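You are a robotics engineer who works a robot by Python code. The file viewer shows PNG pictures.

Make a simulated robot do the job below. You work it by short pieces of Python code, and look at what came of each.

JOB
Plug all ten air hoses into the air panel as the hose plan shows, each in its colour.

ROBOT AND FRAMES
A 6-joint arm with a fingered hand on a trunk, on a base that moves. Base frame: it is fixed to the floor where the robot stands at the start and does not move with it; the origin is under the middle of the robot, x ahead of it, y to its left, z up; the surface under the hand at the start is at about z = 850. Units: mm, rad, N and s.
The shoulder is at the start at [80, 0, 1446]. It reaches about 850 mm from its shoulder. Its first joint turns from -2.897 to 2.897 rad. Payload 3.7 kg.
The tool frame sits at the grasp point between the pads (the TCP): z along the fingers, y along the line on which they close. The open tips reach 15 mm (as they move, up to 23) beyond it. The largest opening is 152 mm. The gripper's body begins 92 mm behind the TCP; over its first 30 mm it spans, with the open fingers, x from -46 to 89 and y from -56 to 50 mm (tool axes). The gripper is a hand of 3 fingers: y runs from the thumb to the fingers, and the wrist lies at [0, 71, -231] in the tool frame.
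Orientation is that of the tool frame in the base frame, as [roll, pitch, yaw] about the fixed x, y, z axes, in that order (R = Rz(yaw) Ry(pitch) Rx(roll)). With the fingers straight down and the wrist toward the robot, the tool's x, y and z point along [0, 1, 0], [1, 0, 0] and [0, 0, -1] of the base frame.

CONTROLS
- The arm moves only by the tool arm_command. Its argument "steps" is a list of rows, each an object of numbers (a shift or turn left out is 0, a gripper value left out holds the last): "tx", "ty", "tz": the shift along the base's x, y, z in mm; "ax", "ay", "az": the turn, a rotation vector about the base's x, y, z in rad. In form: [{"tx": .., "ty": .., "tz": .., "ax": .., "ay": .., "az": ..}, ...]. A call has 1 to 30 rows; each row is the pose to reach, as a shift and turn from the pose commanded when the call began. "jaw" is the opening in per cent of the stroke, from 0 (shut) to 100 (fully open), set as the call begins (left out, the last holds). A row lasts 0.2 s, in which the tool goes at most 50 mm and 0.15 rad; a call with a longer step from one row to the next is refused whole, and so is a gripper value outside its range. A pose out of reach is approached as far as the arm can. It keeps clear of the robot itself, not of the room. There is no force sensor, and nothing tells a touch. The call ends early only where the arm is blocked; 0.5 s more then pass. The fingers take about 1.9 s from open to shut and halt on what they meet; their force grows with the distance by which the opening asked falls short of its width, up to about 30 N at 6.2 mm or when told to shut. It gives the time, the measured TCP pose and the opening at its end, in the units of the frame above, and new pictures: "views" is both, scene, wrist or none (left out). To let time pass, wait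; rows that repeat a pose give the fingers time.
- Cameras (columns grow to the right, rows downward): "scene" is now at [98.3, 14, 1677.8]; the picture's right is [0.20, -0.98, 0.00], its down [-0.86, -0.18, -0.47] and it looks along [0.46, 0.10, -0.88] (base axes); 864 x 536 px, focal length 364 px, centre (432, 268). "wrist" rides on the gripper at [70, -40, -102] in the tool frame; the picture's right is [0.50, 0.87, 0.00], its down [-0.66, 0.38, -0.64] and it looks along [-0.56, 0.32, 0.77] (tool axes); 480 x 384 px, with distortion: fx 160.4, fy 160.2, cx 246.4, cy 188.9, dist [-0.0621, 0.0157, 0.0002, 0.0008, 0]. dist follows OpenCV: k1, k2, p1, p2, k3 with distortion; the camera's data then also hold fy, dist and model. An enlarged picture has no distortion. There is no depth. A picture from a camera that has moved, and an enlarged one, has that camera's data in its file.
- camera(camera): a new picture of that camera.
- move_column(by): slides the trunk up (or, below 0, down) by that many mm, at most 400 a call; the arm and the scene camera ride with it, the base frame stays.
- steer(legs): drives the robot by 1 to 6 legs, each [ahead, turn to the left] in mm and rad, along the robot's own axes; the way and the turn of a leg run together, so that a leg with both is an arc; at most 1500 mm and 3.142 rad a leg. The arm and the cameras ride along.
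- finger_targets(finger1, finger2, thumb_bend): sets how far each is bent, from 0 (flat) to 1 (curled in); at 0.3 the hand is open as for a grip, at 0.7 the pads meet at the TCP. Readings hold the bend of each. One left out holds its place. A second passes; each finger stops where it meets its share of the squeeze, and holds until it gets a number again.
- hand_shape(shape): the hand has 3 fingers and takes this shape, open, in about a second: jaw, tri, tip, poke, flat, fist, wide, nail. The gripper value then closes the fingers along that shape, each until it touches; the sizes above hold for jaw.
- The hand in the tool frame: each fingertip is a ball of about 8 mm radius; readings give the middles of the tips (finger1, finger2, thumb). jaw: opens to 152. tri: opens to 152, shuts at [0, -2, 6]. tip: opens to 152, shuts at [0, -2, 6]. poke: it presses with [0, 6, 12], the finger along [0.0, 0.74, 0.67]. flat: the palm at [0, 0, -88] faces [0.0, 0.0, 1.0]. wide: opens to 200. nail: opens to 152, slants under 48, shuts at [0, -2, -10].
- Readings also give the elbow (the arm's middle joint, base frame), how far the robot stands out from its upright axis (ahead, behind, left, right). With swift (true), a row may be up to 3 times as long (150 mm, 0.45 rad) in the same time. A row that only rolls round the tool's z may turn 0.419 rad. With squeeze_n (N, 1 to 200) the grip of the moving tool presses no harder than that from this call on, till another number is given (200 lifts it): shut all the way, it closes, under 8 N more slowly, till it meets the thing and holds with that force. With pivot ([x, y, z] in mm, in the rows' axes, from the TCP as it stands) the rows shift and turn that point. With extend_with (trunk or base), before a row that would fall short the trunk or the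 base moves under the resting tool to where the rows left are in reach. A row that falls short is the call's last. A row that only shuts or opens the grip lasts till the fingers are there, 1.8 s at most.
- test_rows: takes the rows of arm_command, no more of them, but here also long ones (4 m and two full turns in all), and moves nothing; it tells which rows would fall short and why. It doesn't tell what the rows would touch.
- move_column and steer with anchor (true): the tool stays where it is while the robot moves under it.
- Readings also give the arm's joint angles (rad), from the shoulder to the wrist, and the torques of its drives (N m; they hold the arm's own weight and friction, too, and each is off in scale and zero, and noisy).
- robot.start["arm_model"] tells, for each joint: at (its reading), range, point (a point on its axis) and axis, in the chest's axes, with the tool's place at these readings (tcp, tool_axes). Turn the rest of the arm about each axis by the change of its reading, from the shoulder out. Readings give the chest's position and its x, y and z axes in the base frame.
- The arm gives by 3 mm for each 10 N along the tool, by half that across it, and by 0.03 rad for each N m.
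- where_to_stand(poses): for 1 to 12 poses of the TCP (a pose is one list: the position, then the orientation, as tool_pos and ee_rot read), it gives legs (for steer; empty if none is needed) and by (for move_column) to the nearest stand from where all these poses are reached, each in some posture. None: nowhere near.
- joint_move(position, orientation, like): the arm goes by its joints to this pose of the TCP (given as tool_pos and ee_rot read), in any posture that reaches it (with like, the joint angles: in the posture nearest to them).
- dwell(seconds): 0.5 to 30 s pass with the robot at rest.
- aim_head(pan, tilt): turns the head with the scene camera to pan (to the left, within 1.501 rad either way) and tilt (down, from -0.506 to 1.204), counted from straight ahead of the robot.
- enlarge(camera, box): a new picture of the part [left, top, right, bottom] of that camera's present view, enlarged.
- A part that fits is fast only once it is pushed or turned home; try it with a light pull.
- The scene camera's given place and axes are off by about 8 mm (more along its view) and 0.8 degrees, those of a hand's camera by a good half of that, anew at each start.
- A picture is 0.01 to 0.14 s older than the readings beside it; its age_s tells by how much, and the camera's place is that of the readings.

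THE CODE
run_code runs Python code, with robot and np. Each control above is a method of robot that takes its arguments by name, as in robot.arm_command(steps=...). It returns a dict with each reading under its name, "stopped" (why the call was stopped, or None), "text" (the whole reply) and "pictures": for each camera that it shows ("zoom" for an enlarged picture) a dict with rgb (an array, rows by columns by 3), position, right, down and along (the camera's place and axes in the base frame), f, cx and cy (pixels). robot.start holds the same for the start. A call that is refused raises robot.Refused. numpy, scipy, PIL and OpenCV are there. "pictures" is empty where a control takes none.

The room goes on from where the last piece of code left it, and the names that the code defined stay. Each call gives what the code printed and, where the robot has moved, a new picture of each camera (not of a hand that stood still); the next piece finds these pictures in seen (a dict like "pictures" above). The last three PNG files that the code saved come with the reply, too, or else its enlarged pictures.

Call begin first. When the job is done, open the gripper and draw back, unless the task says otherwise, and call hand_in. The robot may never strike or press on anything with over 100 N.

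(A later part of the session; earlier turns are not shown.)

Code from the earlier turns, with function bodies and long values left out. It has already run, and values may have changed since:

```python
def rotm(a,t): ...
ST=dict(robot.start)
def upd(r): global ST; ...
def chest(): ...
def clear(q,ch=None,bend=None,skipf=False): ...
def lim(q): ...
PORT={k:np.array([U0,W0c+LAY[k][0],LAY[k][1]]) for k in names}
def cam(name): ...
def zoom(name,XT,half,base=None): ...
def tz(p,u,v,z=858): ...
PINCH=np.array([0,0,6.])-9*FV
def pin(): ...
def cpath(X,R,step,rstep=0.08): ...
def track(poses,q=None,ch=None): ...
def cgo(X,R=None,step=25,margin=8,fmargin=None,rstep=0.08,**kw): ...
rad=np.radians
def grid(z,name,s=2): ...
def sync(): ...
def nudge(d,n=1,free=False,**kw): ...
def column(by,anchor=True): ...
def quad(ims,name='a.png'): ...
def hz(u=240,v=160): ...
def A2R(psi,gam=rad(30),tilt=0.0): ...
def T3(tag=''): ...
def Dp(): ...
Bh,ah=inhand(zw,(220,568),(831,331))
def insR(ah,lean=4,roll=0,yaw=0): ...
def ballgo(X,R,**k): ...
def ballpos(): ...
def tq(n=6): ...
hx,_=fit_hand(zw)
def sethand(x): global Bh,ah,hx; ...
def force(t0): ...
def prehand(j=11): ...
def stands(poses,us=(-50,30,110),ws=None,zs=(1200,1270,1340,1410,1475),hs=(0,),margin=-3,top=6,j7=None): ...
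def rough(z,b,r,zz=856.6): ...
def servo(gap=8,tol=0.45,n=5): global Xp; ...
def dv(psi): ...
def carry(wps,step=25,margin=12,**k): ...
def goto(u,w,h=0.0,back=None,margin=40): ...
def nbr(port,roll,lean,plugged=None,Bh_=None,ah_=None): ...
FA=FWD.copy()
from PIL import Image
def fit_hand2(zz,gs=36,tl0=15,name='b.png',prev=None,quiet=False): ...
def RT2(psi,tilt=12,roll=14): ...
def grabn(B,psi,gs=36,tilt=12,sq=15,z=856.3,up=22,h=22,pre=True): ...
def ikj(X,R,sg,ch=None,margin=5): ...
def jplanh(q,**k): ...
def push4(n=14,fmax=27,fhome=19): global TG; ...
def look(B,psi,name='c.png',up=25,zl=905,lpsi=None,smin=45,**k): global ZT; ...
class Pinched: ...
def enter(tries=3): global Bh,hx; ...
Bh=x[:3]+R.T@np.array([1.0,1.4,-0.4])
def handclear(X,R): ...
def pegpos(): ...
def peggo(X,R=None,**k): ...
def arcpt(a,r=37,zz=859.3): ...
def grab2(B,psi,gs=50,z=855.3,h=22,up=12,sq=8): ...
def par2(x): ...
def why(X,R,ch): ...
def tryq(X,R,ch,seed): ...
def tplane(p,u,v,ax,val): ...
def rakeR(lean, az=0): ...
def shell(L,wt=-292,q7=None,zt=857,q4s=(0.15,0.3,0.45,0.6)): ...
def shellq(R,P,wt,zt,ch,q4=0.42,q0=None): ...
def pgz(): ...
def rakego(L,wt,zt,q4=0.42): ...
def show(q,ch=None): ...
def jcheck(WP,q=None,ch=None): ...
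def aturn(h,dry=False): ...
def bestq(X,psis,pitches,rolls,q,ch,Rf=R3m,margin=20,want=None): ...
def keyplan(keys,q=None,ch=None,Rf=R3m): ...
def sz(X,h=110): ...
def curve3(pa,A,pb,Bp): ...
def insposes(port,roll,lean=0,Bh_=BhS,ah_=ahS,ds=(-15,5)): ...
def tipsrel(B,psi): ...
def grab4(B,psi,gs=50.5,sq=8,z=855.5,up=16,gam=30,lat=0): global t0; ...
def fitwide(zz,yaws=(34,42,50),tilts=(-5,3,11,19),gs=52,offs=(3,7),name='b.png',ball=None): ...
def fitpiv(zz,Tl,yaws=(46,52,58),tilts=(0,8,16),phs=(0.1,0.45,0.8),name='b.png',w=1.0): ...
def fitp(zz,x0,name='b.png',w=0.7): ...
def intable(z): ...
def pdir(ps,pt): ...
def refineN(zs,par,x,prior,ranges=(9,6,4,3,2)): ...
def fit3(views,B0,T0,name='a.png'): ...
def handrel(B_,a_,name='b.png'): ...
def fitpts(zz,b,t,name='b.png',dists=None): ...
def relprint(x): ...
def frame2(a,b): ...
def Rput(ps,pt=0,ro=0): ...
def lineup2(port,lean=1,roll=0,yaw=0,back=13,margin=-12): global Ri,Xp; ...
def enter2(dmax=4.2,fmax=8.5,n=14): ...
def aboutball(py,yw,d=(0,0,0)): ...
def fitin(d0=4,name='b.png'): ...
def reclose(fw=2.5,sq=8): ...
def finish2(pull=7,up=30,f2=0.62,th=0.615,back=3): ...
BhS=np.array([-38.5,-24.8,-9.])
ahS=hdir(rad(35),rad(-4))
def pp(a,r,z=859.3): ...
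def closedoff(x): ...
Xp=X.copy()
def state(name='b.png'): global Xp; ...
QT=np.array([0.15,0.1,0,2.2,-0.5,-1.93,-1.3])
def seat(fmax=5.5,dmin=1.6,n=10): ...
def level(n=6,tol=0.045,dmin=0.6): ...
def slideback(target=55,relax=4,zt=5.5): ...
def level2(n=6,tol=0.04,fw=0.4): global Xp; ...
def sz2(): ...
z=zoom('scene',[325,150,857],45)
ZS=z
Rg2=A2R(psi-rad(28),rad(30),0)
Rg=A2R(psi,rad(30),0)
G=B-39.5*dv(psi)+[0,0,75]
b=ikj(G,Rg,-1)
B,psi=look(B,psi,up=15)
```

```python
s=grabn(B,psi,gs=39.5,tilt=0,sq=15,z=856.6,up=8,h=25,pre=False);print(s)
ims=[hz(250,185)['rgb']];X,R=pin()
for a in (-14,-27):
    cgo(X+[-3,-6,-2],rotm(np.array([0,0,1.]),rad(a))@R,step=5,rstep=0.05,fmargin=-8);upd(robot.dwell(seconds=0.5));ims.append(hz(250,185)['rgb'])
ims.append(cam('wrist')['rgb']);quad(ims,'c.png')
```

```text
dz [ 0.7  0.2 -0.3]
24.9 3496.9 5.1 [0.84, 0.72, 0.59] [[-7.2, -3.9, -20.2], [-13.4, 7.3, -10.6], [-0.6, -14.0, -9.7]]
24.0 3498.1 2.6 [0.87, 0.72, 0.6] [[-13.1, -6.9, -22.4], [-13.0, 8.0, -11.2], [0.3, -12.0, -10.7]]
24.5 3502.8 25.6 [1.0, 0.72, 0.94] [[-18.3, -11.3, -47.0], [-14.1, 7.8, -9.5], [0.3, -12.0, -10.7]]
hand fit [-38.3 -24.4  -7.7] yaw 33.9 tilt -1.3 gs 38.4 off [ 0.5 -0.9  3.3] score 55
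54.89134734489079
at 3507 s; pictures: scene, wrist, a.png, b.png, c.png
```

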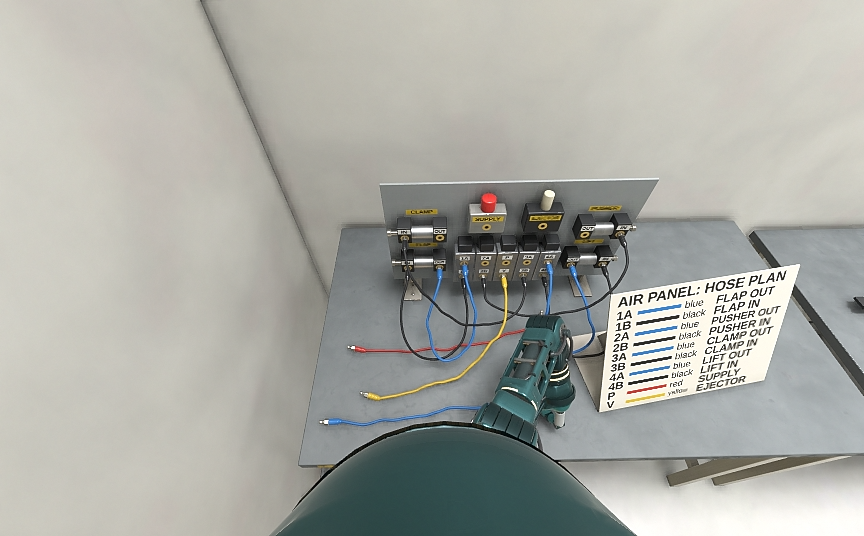

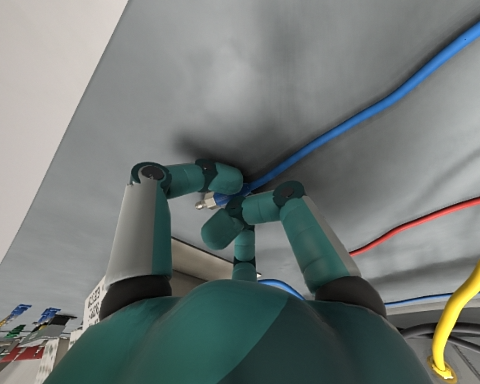

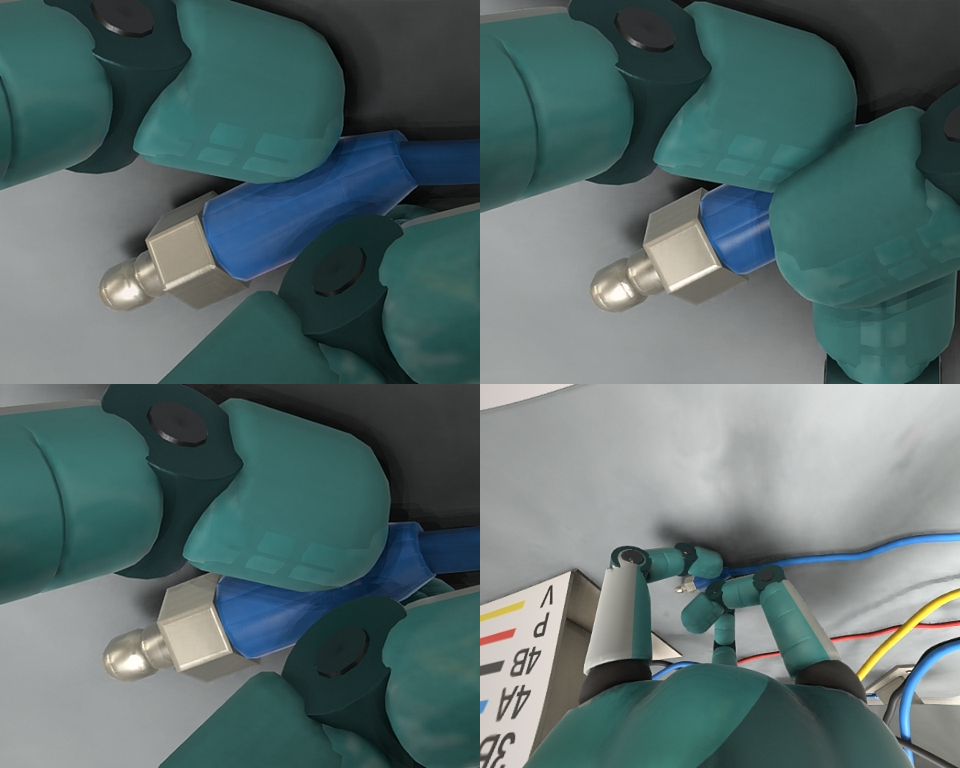

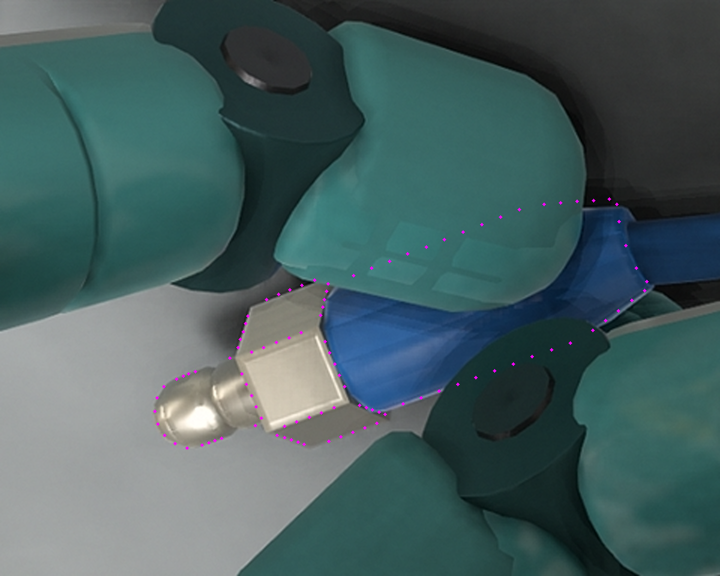

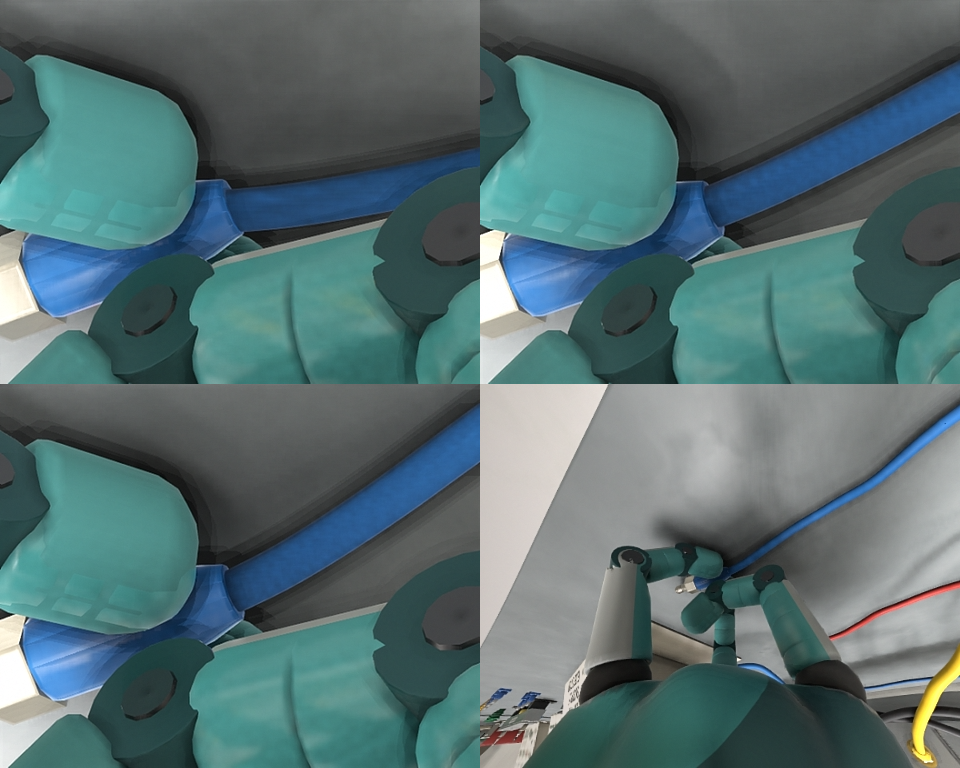

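```python
carry([([325,160,895],-75,0,0),([350,185,945],-50,3,0),([420,240,1025],-22,8,5),([505,262,1045],-3,10,12)],margin=8)
s=fit_hand2(hz(218,192),39,0,prev=hx);T3(Dp());print(pin()[0].round(),np.round(ST['joint angles'],2))
Image.fromarray(hz(250,185)['rgb']).save('a.png')
```

```text
[([325.0, 160.0, 895.0], -75, 0, 0, 0.2), ([350.0, 185.0, 945.0], -50, 3, 0, 0.27), ([420.0, 240.0, 1025.0], -22, 8, 5, 0.34), ([505.0, 262.0, 1045.0], -3, 10, 12, 0.45)] [ 0.29  0.4   0.    1.67 -0.27 -1.48 -2.31]
hand fit [-37.8 -24.9  -9.5] yaw 36.2 tilt -3.4 gs 38.3 off [-0.  -0.2  2.9] score 60
24.5 3512.0 25.6 [1.0, 0.72, 0.94] [[-18.3, -11.3, -47.0], [-14.1, 7.8, -9.5], [0.3, -12.0, -10.7]]
[ 505.  262. 1045.] [ 0.28  0.4   0.    1.68 -0.27 -1.49 -2.31]
at 3512 s; pictures: scene, wrist, b.png, a.png
```

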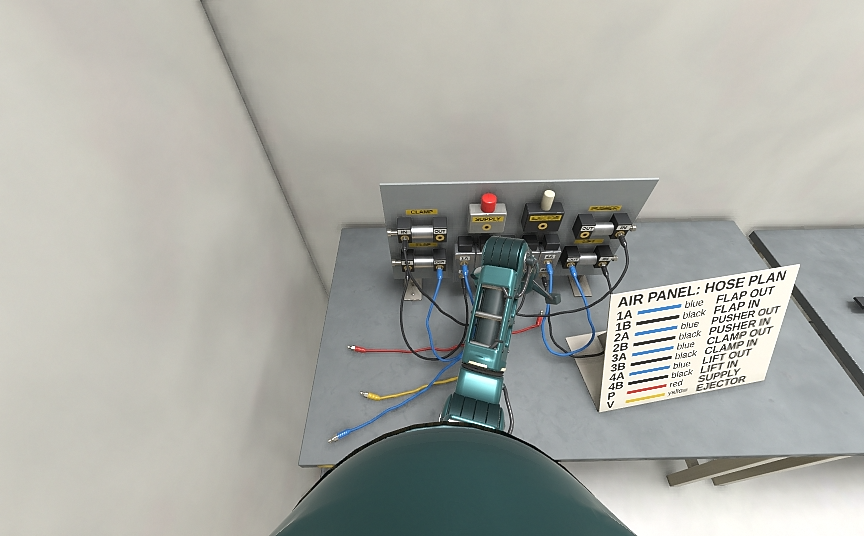

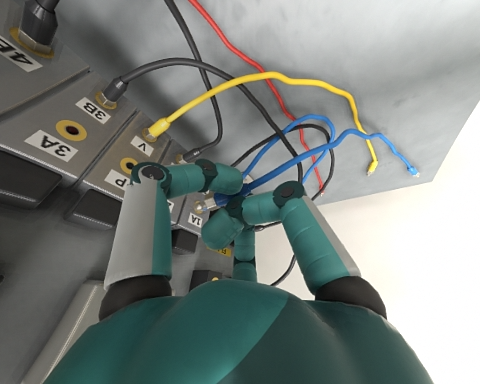

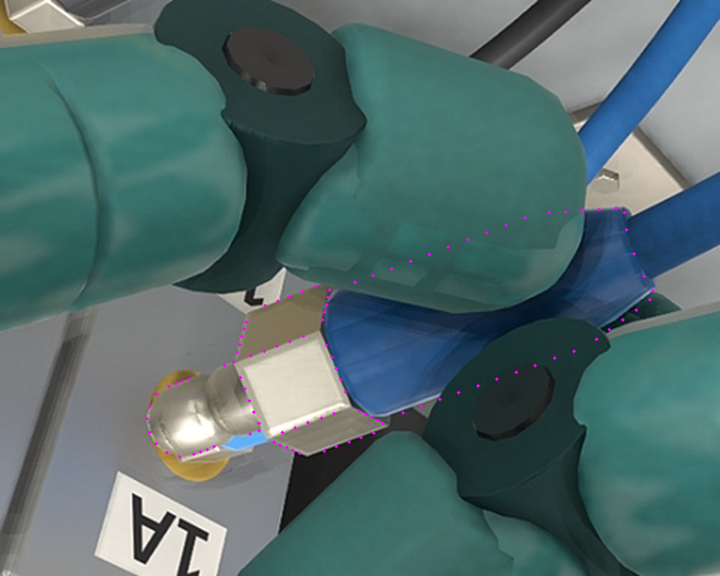

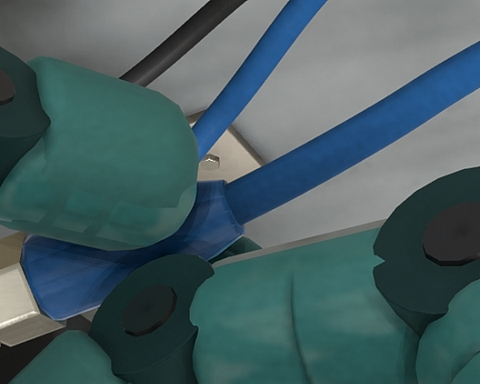

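```python
def bodyclear(port,lean,roll,d=4):
    Ri=insR(ah,lean,roll,0);q=track(cpath(PORT[port]+[d,0,0]+Ri@(PINCH-Bh),Ri,10))[-1]
    with Pinched(): return clear(q,skipf=True),clear(q),round(lim(q),2)
for ln in (3,6,9): print(ln,bodyclear('2A',ln,14),bodyclear('V',ln,0))
Ri=insR(ah,6,14,0);ballgo(PORT['2A']+[-24,0,14],Ri,step=10,margin=-12,fmargin=-25)
lineup2('2A',6,14,0,13);tq0=tq(2);print(servo(),Xp.round(1),PORT['2A'].round(1));Image.fromarray(hz(205,200)['rgb']).save('a.png')
```

```text
3 ((-1.6, 'parts2', 37), (-1.6, 'parts2', 37), 0.65) ((-1.6, 'parts', 37), (-1.6, 'parts', 37), 0.66)
6 ((4.2, 'parts', 37), (2.4, 'parts', 30), 0.67) ((4.2, 'parts', 37), (2.4, 'parts', 30), 0.74)
9 ((9.9, 'parts', 37), (3.6, 'parts', 30), 0.69) ((9.9, 'parts', 37), (3.6, 'parts', 30), 0.81)
ring [ 618.3  268.8 1005.9] 56
hand fit [-37.7 -25.   -9.5] yaw 35.9 tilt -3.4 gs 38.2 off [ 0.1 -0.5  3.8] score 49
dir [ 0.99 -0.04  0.16]
servo err [ 1.1  1.  -0.4]
servo err [-0.3  0.4 -0.3]
servo err [-0.7  0.3 -0.3]
servo err [-0.1 -0.5  0.7]
servo err [-0.2 -1.2  1.1]
False [ 617.6  268.6 1006.7] [ 618.9  267.8 1006.7]
at 3519 s; pictures: scene, wrist, b.png, a.png
```

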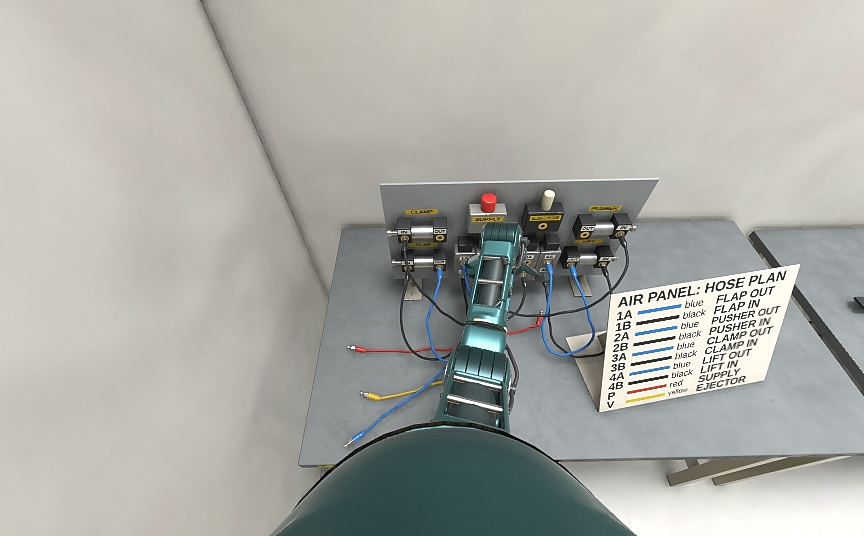

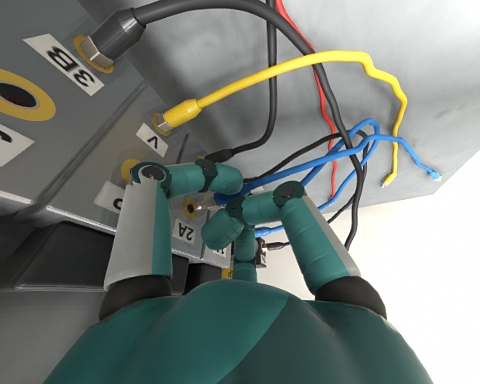

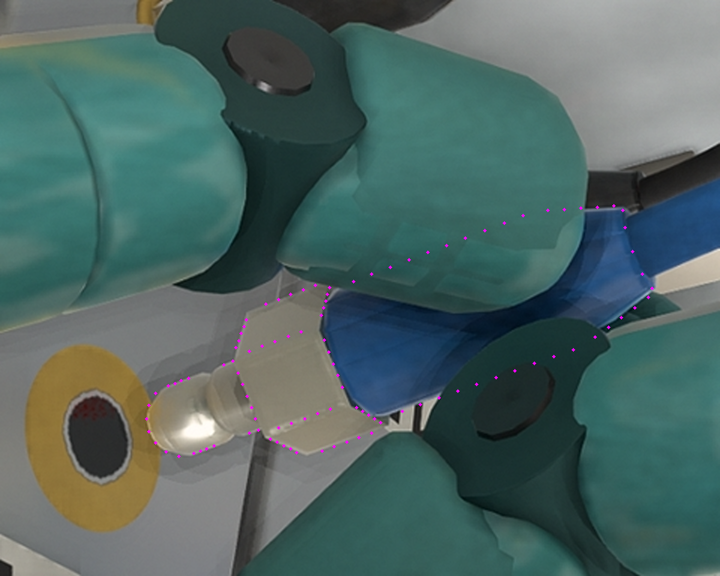

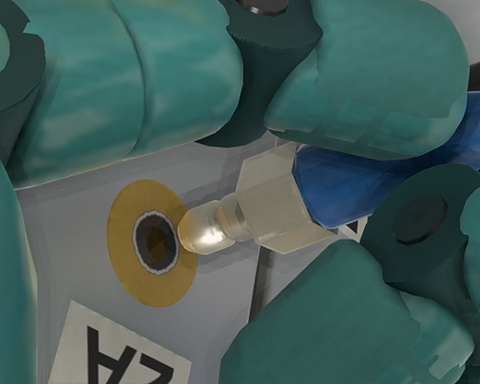

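```python
print(servo(n=3))
def seat2(fmax=5.5,n=10):
    for i in range(n):
        nudge([1.5,0,0])
        if (ballpos()-Xp)[0]>-3:
            r=state();F=force(tq0)
            if F[0]>fmax or (r is not None and r[0][0]>2.5): return r
r=seat2();x,X,xi,gs,off=fitin(1,'a.png')
```

```text
servo err [-0.2 -1.3  1.1]
servo err [ 0.5 -1.3  0.6]
servo err [ 0.9 -0.4 -0.2]
True
depth ([-2.5, -1.0, 0.4], 53) cmd [-2.7 -0.3 -0.2] dir [ 0.99 -0.06  0.15] s 56 F [1. 1. 0.] D 24.4
depth ([-1.9, -1.2, 0.6], 52) cmd [-1.4 -0.2 -0.5] dir [ 0.99 -0.05  0.14] s 50 F [2. 0. 1.] D 24.4
depth ([-1.5, -1.2, 0.6], 53) cmd [0.1 0.  0.1] dir [ 0.98 -0.06  0.16] s 54 F [3. 0. 2.] D 24.4
depth ([-1.3, -1.0, 0.5], 50) cmd [ 1.2 -0.1  0.9] dir [ 0.98 -0.06  0.18] s 54 F [ 7. -0.  1.] D 24.4
in [-0.29 -0.07  0.21  0.7 ] score 37 gs 38.8 lat 0.9 z 5.9 off(world) [ 1.3  2.4 -5.3] ring [2.7 1.2 0.3] D 24.4
at 3524 s; pictures: scene, wrist, b.png, a.png
```

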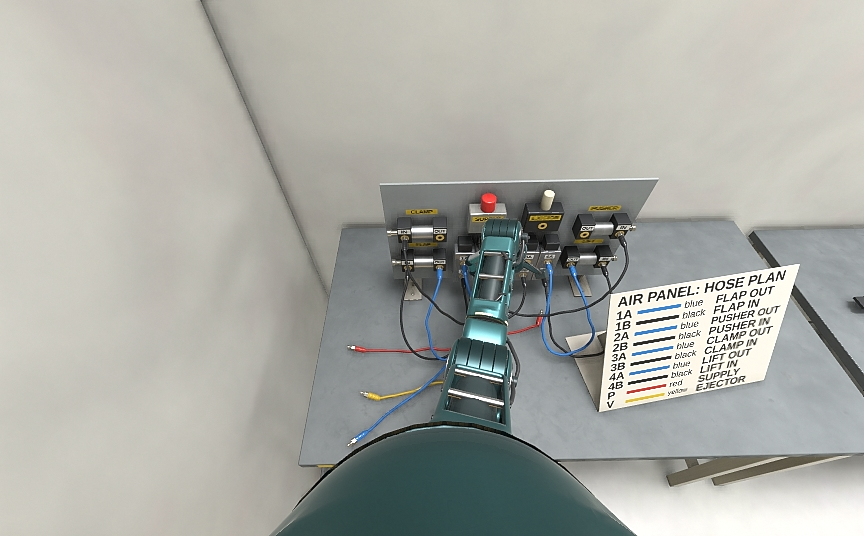

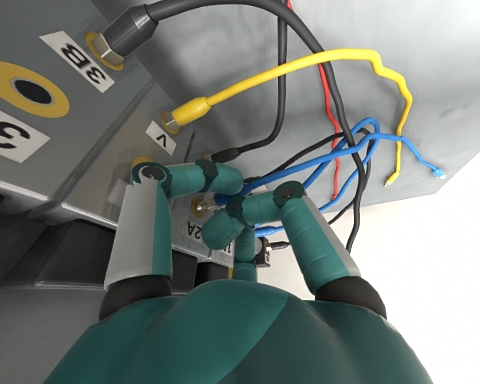

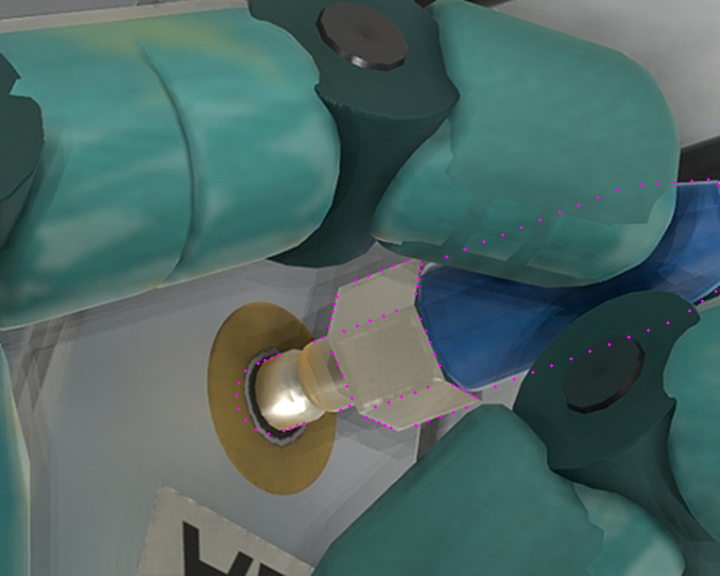

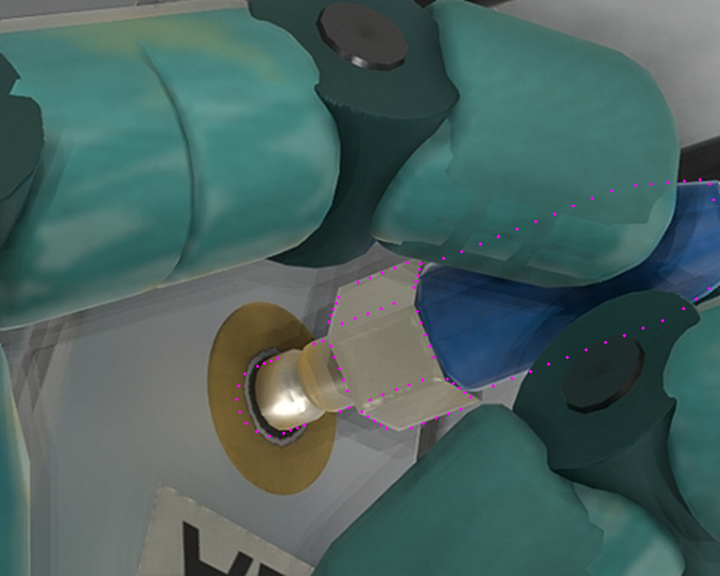

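```python
def level1(n=8,tol=0.04):
    x,X,xi,gs,off=fitin(0.5,'b.png')
    for i in range(n):
        F=force(tq0)
        nudge([0.5 if F[0]<5 else 0.1,np.clip(38*xi[1]*0.5,-1,1),float(np.clip(38*xi[2],0.5,1.7))]);x,X,xi,gs,off=fitin(max(0.5,xi[0]),'b.png');print(force(tq0).round(0))
        if xi[2]<tol or xi[0]>3.8 or xi[0]<-1.5: break
    sethand(x);return x,X,xi
x,X,xi=level1()
```

```text
in [-0.34 -0.07  0.2   0.57] score 54 gs 38.6 lat 0.8 z 5.6 off(world) [ 1.2  2.3 -5.1] ring [2.5 0.9 0.4] D 24.4
in [-0.31 -0.06  0.2   0.58] score 49 gs 38.7 lat 1.0 z 5.9 off(world) [ 1.2  2.5 -5.4] ring [2.8 0.7 1.8] D 24.4
[ 5. -0.  2.]
in [ 0.42 -0.04  0.17  0.57] score 45 gs 39.3 lat 1.6 z 6.8 off(world) [ 1.2  3.4 -6.1] ring [2.9 1.2 1.7] D 24.4
[ 4. -0.  3.]
in [ 1.05 -0.03  0.11  0.55] score 42 gs 39.8 lat 2.4 z 7.2 off(world) [ 0.8  3.4 -6.5] ring [2.8 1.1 1.1] D 24.7
[ 5. -1.  2.]
in [ 1.46 -0.02  0.06  0.54] score 39 gs 40.0 lat 2.6 z 7.2 off(world) [ 0.4  3.6 -6.5] ring [2.9 1.1 0.7] D 24.7
[ 5. -1.  3.]
in [ 3.35 -0.01 -0.01  1.58] score 33 gs 40.7 lat 3.6 z 7.8 off(world) [-0.   4.7 -7. ] ring [ 1.8  2.  -0.9] D 24.7
[ 5. -0.  1.]
at 3528 s; pictures: scene, wrist, b.png
```

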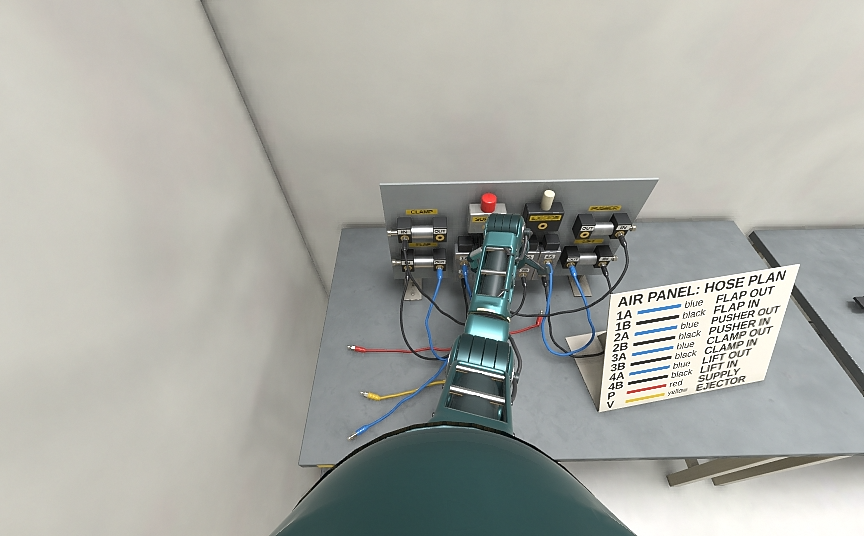

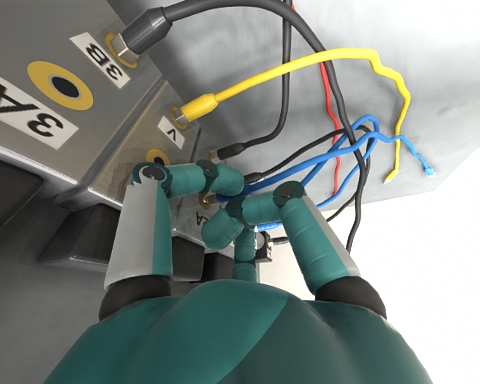

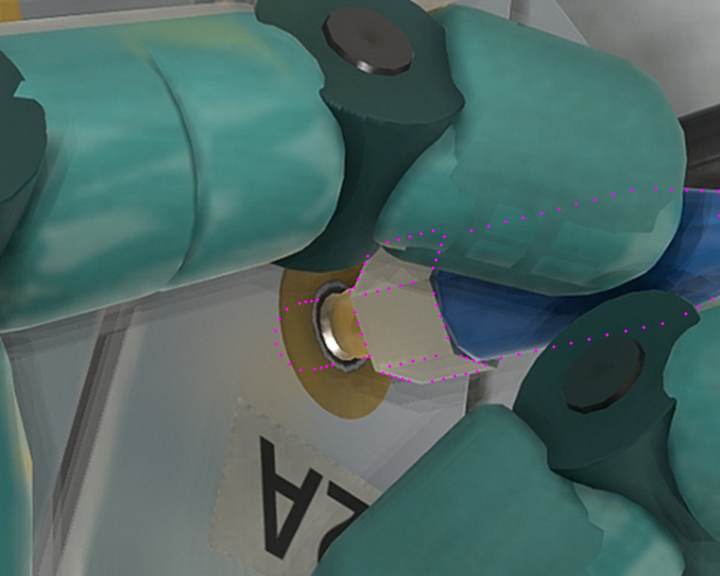

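```python
nudge([1.5,0,0]);x,X,xi,gs,off=fitin(4,'a.png');sethand(x);print(force(tq0).round(0))
print(slideback(zt=5.5))
```

```text
in [ 3.38 -0.   -0.02  1.63] score 29 gs 40.3 lat 2.9 z 7.0 off(world) [-0.1  3.9 -6.3] ring [ 2.8  1.6 -0.7] D 24.7
[ 6. -0.  1.]
in [ 3.93 -0.02  0.02  1.57] score 34 gs 41.5 lat 2.8 z 8.1 off(world) [ 0.2  4.5 -7.3] ring [-0.   2.1 -0.7] D 24.1
in [ 3.96 -0.02  0.04  1.55] score 39 gs 41.9 lat 2.6 z 8.1 off(world) [ 0.4  4.  -7.3] ring [-1.2  1.9 -0.7] D 25.0
in [ 3.87 -0.01  0.03  1.64] score 41 gs 47.7 lat 3.0 z 8.2 off(world) [ 0.3  4.2 -7.5] ring [ 0.8  1.6 -0.9] D 24.3
in [3.84 0.01 0.05 1.56] score 41 gs 49.5 lat 3.1 z 8.3 off(world) [ 0.4  4.4 -7.5] ring [-0.5  2.4 -0.2] D 24.0
in [3.68 0.02 0.07 1.64] score 40 gs 51.6 lat 2.2 z 9.3 off(world) [ 0.5  3.7 -8.7] ring [-1.4  2.3 -0.7] D 21.4
in [3.64 0.01 0.07 1.64] score 43 gs 54.0 lat 2.0 z 9.1 off(world) [ 0.5  3.4 -8.5] ring [-1.8  1.8 -1.3] D 21.4
[ 0.  0. -1.] [[-18.3, -11.3, -47.0], [-13.0, 7.1, -11.3], [0.2, -9.6, -13.1]]
True
at 3533 s; pictures: scene, wrist, a.png, b.png
```

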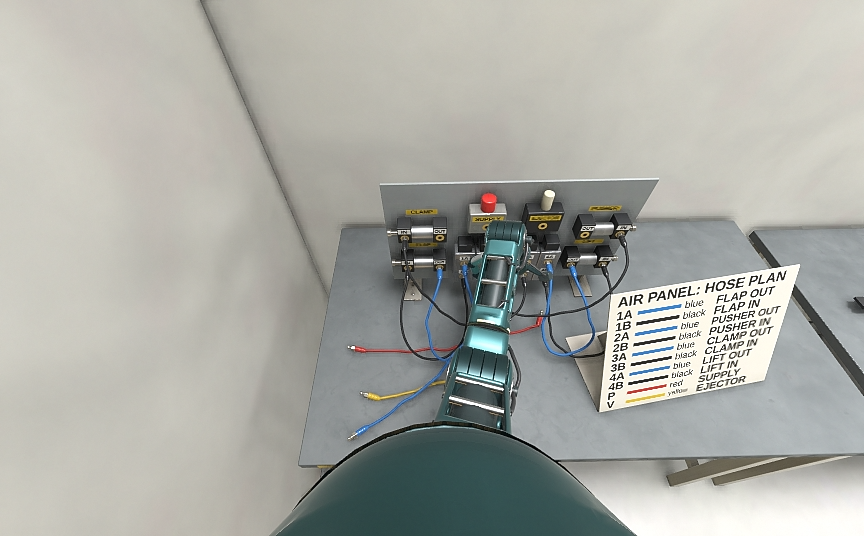

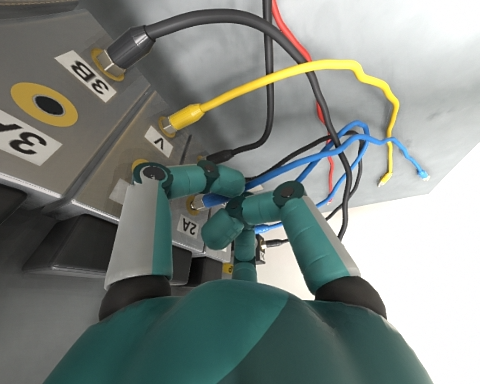

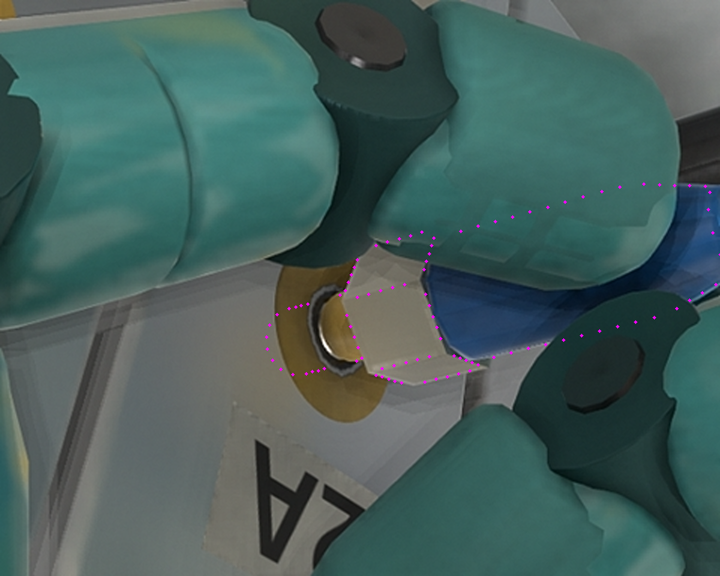

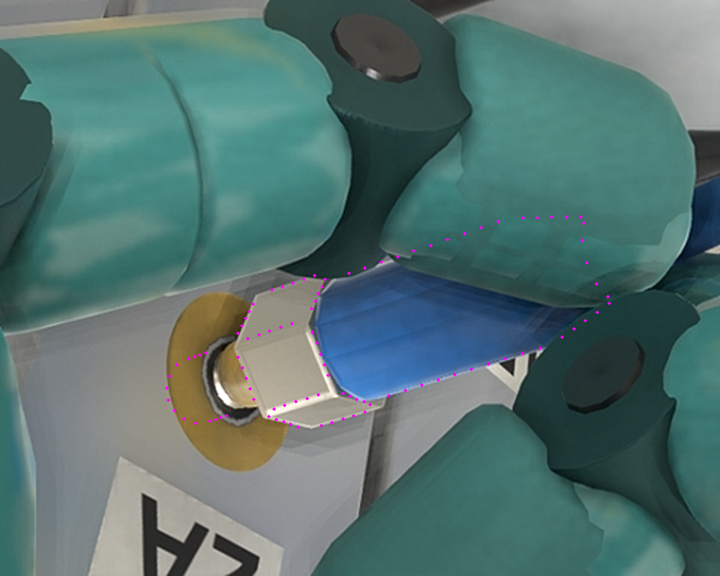

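```python
nudge([-1,0.3,-1]);reclose(fw=3,sq=8)
x,X,xi=level2(n=7,tol=0.045)
```

```text
21.3 3534.7 0.1 [0.84, 0.72, 0.63] [[-8.3, -4.4, -18.8], [-13.8, 7.9, -10.1], [-0.8, -8.7, -7.3]]
20.3 3537.1 28.4 [0.99, 0.71, 0.83] [[-18.8, -11.1, -45.1], [-14.7, 8.4, -10.1], [0.7, -4.3, -6.5]]
in [ 3.47 -0.05  0.07  1.55] score 44 gs 53.9 lat 1.2 z 5.2 off(world) [ 0.5  3.5 -4.5] ring [-0.8  2.7 -1.2] D 20.3
in [ 3.41 -0.05  0.06  1.55] score 42 gs 53.7 lat 1.0 z 5.7 off(world) [ 0.5  3.2 -5. ] ring [-0.5  1.6 -0.2] D 19.5
[-2.  1.  2.]
in [ 3.22 -0.02 -0.01  1.56] score 42 gs 52.4 lat -0.0 z 3.4 off(world) [ 0.   1.4 -3.2] ring [-1.5  0.3 -0.1] D 19.5
[1. 0. 2.]
at 3538 s; pictures: scene, wrist, b.png
```

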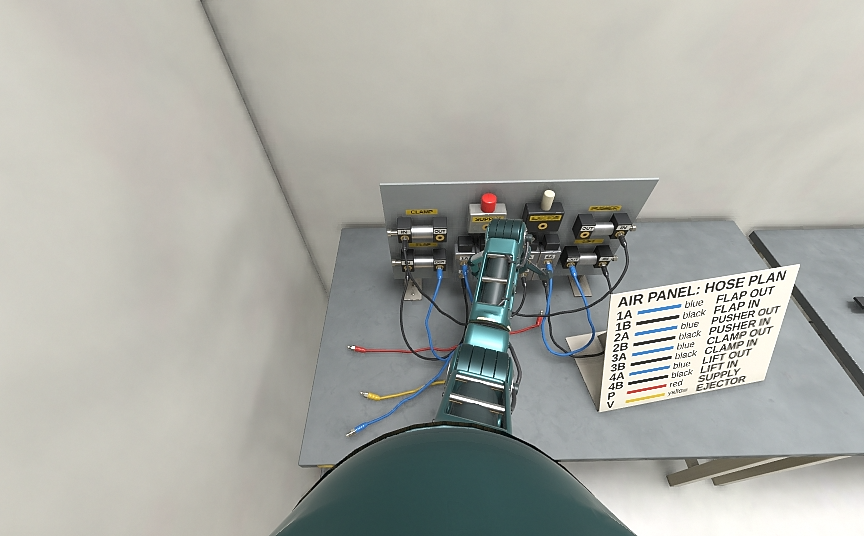

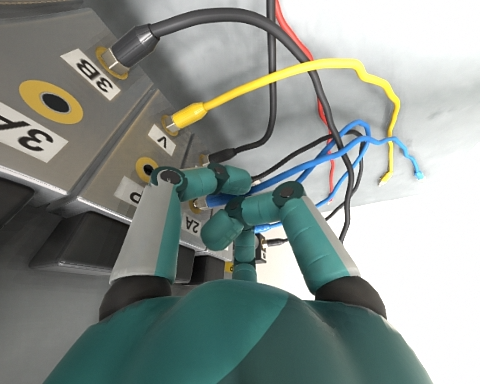

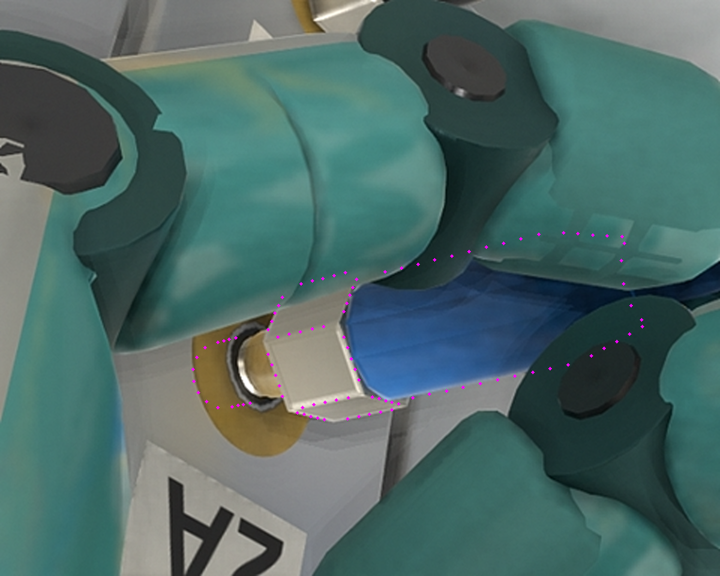

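```python
Xp=X.copy();ok=push4(n=11,fmax=25,fhome=16)
```

```text
5:[4.2, -0.5, -1.3]/33 F4 D19.5
7:[4.5, -1.8, 0.0]/32 F7 D18.5
9:[5.2, -1.7, 0.2]/33 F9 D19.9
11:[6.5, -0.6, -0.9]/31 F10 D19.9
13:[7.3, -0.9, -1.6]/32 F10 D19.7
15:[7.9, -1.2, -2.3]/31 F14 D19.7
17:[9.2, -1.1, -1.5]/29 F12 D20.6
19:[9.9, -1.0, -0.2]/28 F14 D20.6
21:[15.5, -1.9, 0.5]/30 F10 D22.5
NOT home [-1.2 -0.7]
at 3544 s; pictures: scene, wrist, a.png
```

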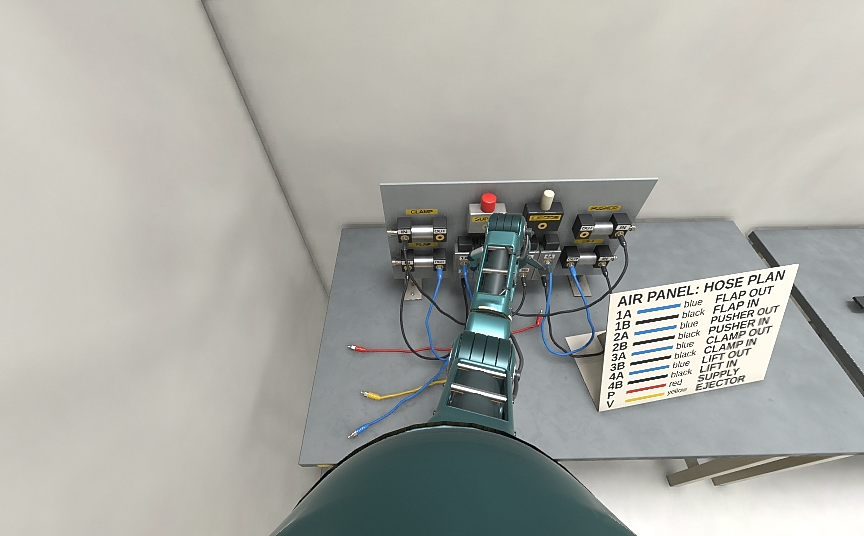

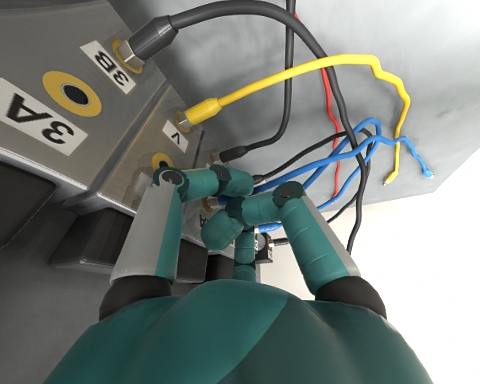

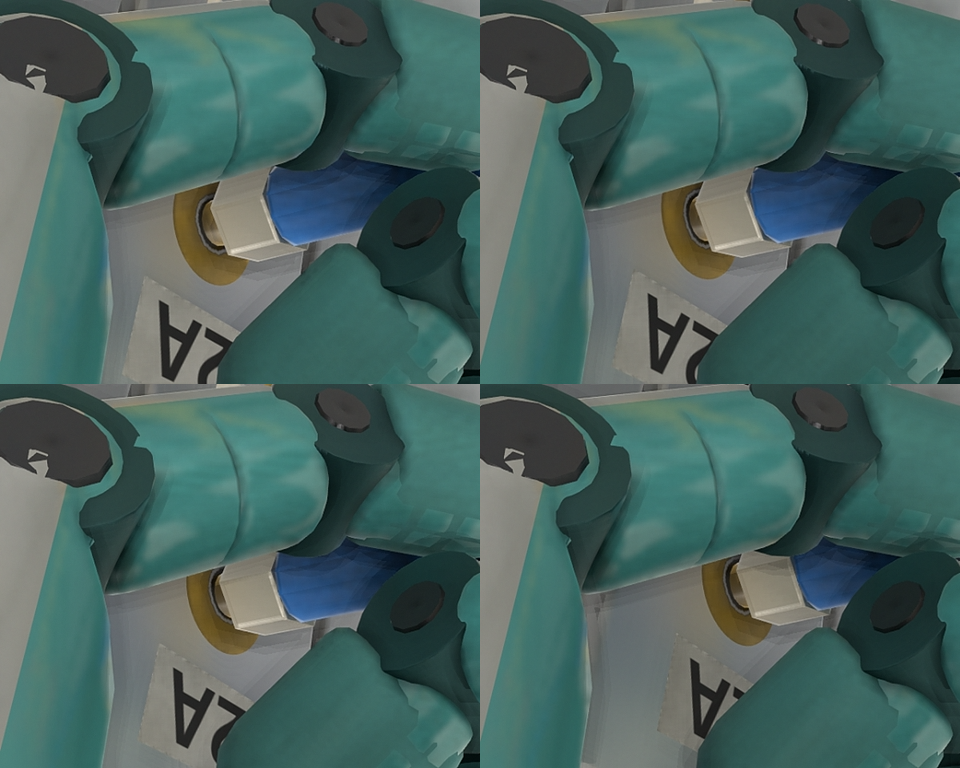

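```python
nudge([-5,0,0],2);x,X,xi,gs,off=fitin(6.5,'c.png');sethand(x);T3(Dp());print(force(tq0).round(0))
def slideback(target=55,relax=4,zt=5.5,d0=4):
    if relax: nudge([-relax,0,0],2)
    upd(robot.arm_command(steps=[{'tz':0.01}]*5,squeeze_n=1.5))
    x,X,xi,gs,off=fitin(d0,'a.png');sethand(x)
    for i in range(12):
        st=min(2.8,max(1.0,target-gs+0.3));dz=float(np.clip(0.4*(off[2]+zt),-0.8,0.3))
        nudge([-st,0,dz]);x,X,xi,gs,off=fitin(xi[0],'b.png');sethand(x)
        if xi[0]<2: print('plug comes out');return False
        if off[2]<-9.8: print('tips ride up');return False
        if gs>target-1: break
    print(force(tq0).round(0),ST['fingertips']);return True
print(slideback(relax=1,d0=xi[0]))
```

```text
in [ 6.33 -0.06  0.01  1.56] score 36 gs 42.1 lat -0.1 z 5.1 off(world) [ 0.1  1.3 -5. ] ring [ 0.2  0.4 -0.2] D 23.3
23.3 3545.2 29.1 [1.0, 0.68, 0.84] [[-18.5, -11.4, -47.7], [-18.8, 10.6, -8.4], [0.3, -2.7, -8.7]]
[ 3.  1. -0.]
in [ 6.07 -0.05  0.01  1.55] score 38 gs 41.6 lat -1.1 z 4.4 off(world) [ 0.   0.1 -4.5] ring [-0.2  0.   0.1] D 25.5
in [ 6.36 -0.06  0.02  1.56] score 37 gs 44.2 lat 0.3 z 5.7 off(world) [ 0.2  1.7 -5.5] ring [-1.1  0.8 -0.4] D 24.7
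in [ 6.4  -0.06  0.04  1.56] score 34 gs 48.5 lat 0.8 z 5.5 off(world) [ 0.3  1.9 -5.2] ring [0.5 1.1 0.3] D 24.7
in [ 6.38 -0.06  0.03  1.56] score 38 gs 49.7 lat 0.3 z 6.5 off(world) [ 0.3  2.  -6.2] ring [-1.3  0.7 -0.4] D 22.0
in [ 6.15 -0.04  0.02  1.55] score 34 gs 52.3 lat -0.5 z 5.4 off(world) [ 0.1  0.8 -5.4] ring [-1.4  0.  -0. ] D 22.3
in [ 6.5  -0.05  0.03  1.65] score 31 gs 54.9 lat -0.9 z 5.5 off(world) [ 0.2  0.3 -5.7] ring [-2.4 -0.7  0.2] D 22.6
[-0.  1. -0.] [[-18.5, -11.4, -47.7], [-18.2, 11.0, -7.6], [0.0, -2.4, -8.7]]
True
at 3550 s; pictures: scene, wrist, c.png, a.png, b.png
```

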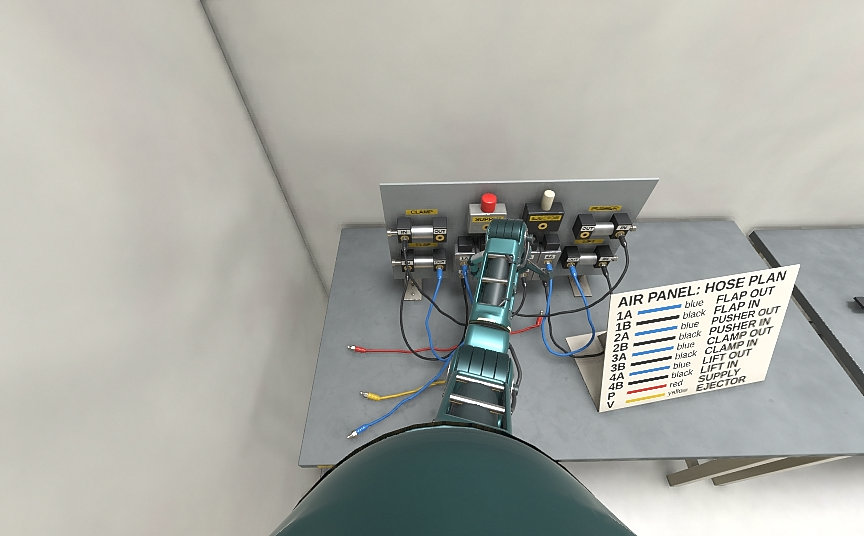

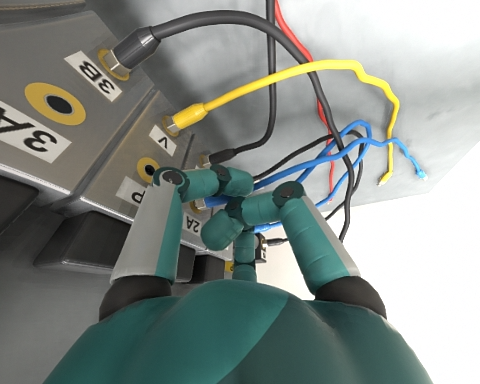

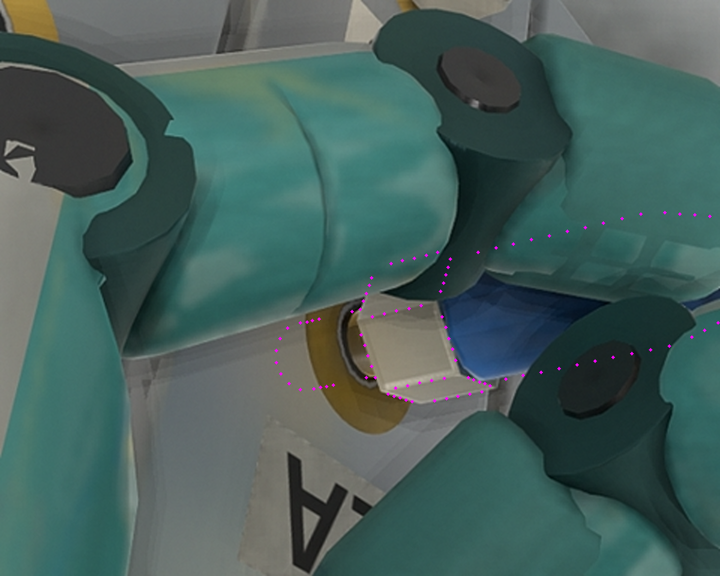

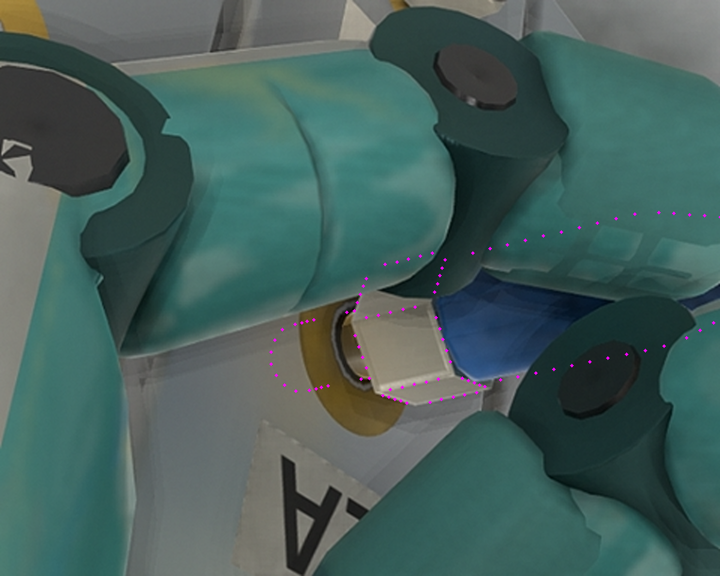

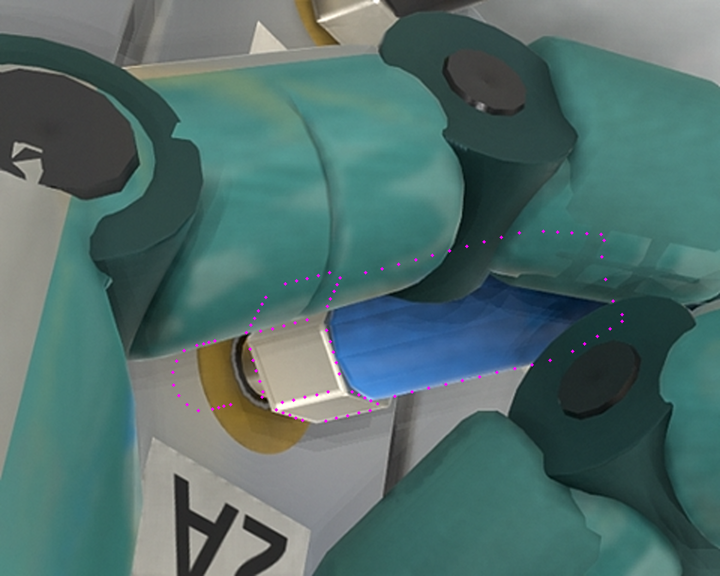

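```python
closedoff(x)
nudge([1.5,3.5,-0.5],2);T3(Dp())
reclose(fw=0,sq=10)
x,X,xi,gs,off=fitin(6,'b.png');sethand(x);closedoff(x);print(force(tq0).round(0))
```

```text
closed gs 39.0 off [-4.4  6.3  6.6] world [ 0.6  9.  -4.5]
22.6 3550.4 29.3 [1.0, 0.68, 0.84] [[-18.5, -11.4, -47.7], [-18.2, 11.0, -7.6], [0.0, -2.4, -8.7]]
17.0 3551.4 0.0 [0.85, 0.71, 0.81] [[-10.6, -5.4, -20.8], [-12.3, 8.1, -7.6], [0.9, -2.6, -8.0]]
17.0 3553.6 29.1 [1.0, 0.72, 0.83] [[-18.4, -11.3, -45.5], [-12.8, 7.9, -8.8], [-0.3, -3.6, -7.7]]
in [ 6.45 -0.06  0.05  2.59] score 30 gs 56.6 lat -0.3 z 6.8 off(world) [ 0.4  1.8 -6.6] ring [ 0.2  0.4 -1. ] D 17.0
closed gs 52.6 off [-2.7  3.9  8.5] world [ 0.8  6.7 -7.1]
[ 0.  1. -0.]
at 3554 s; pictures: scene, wrist, b.png
```

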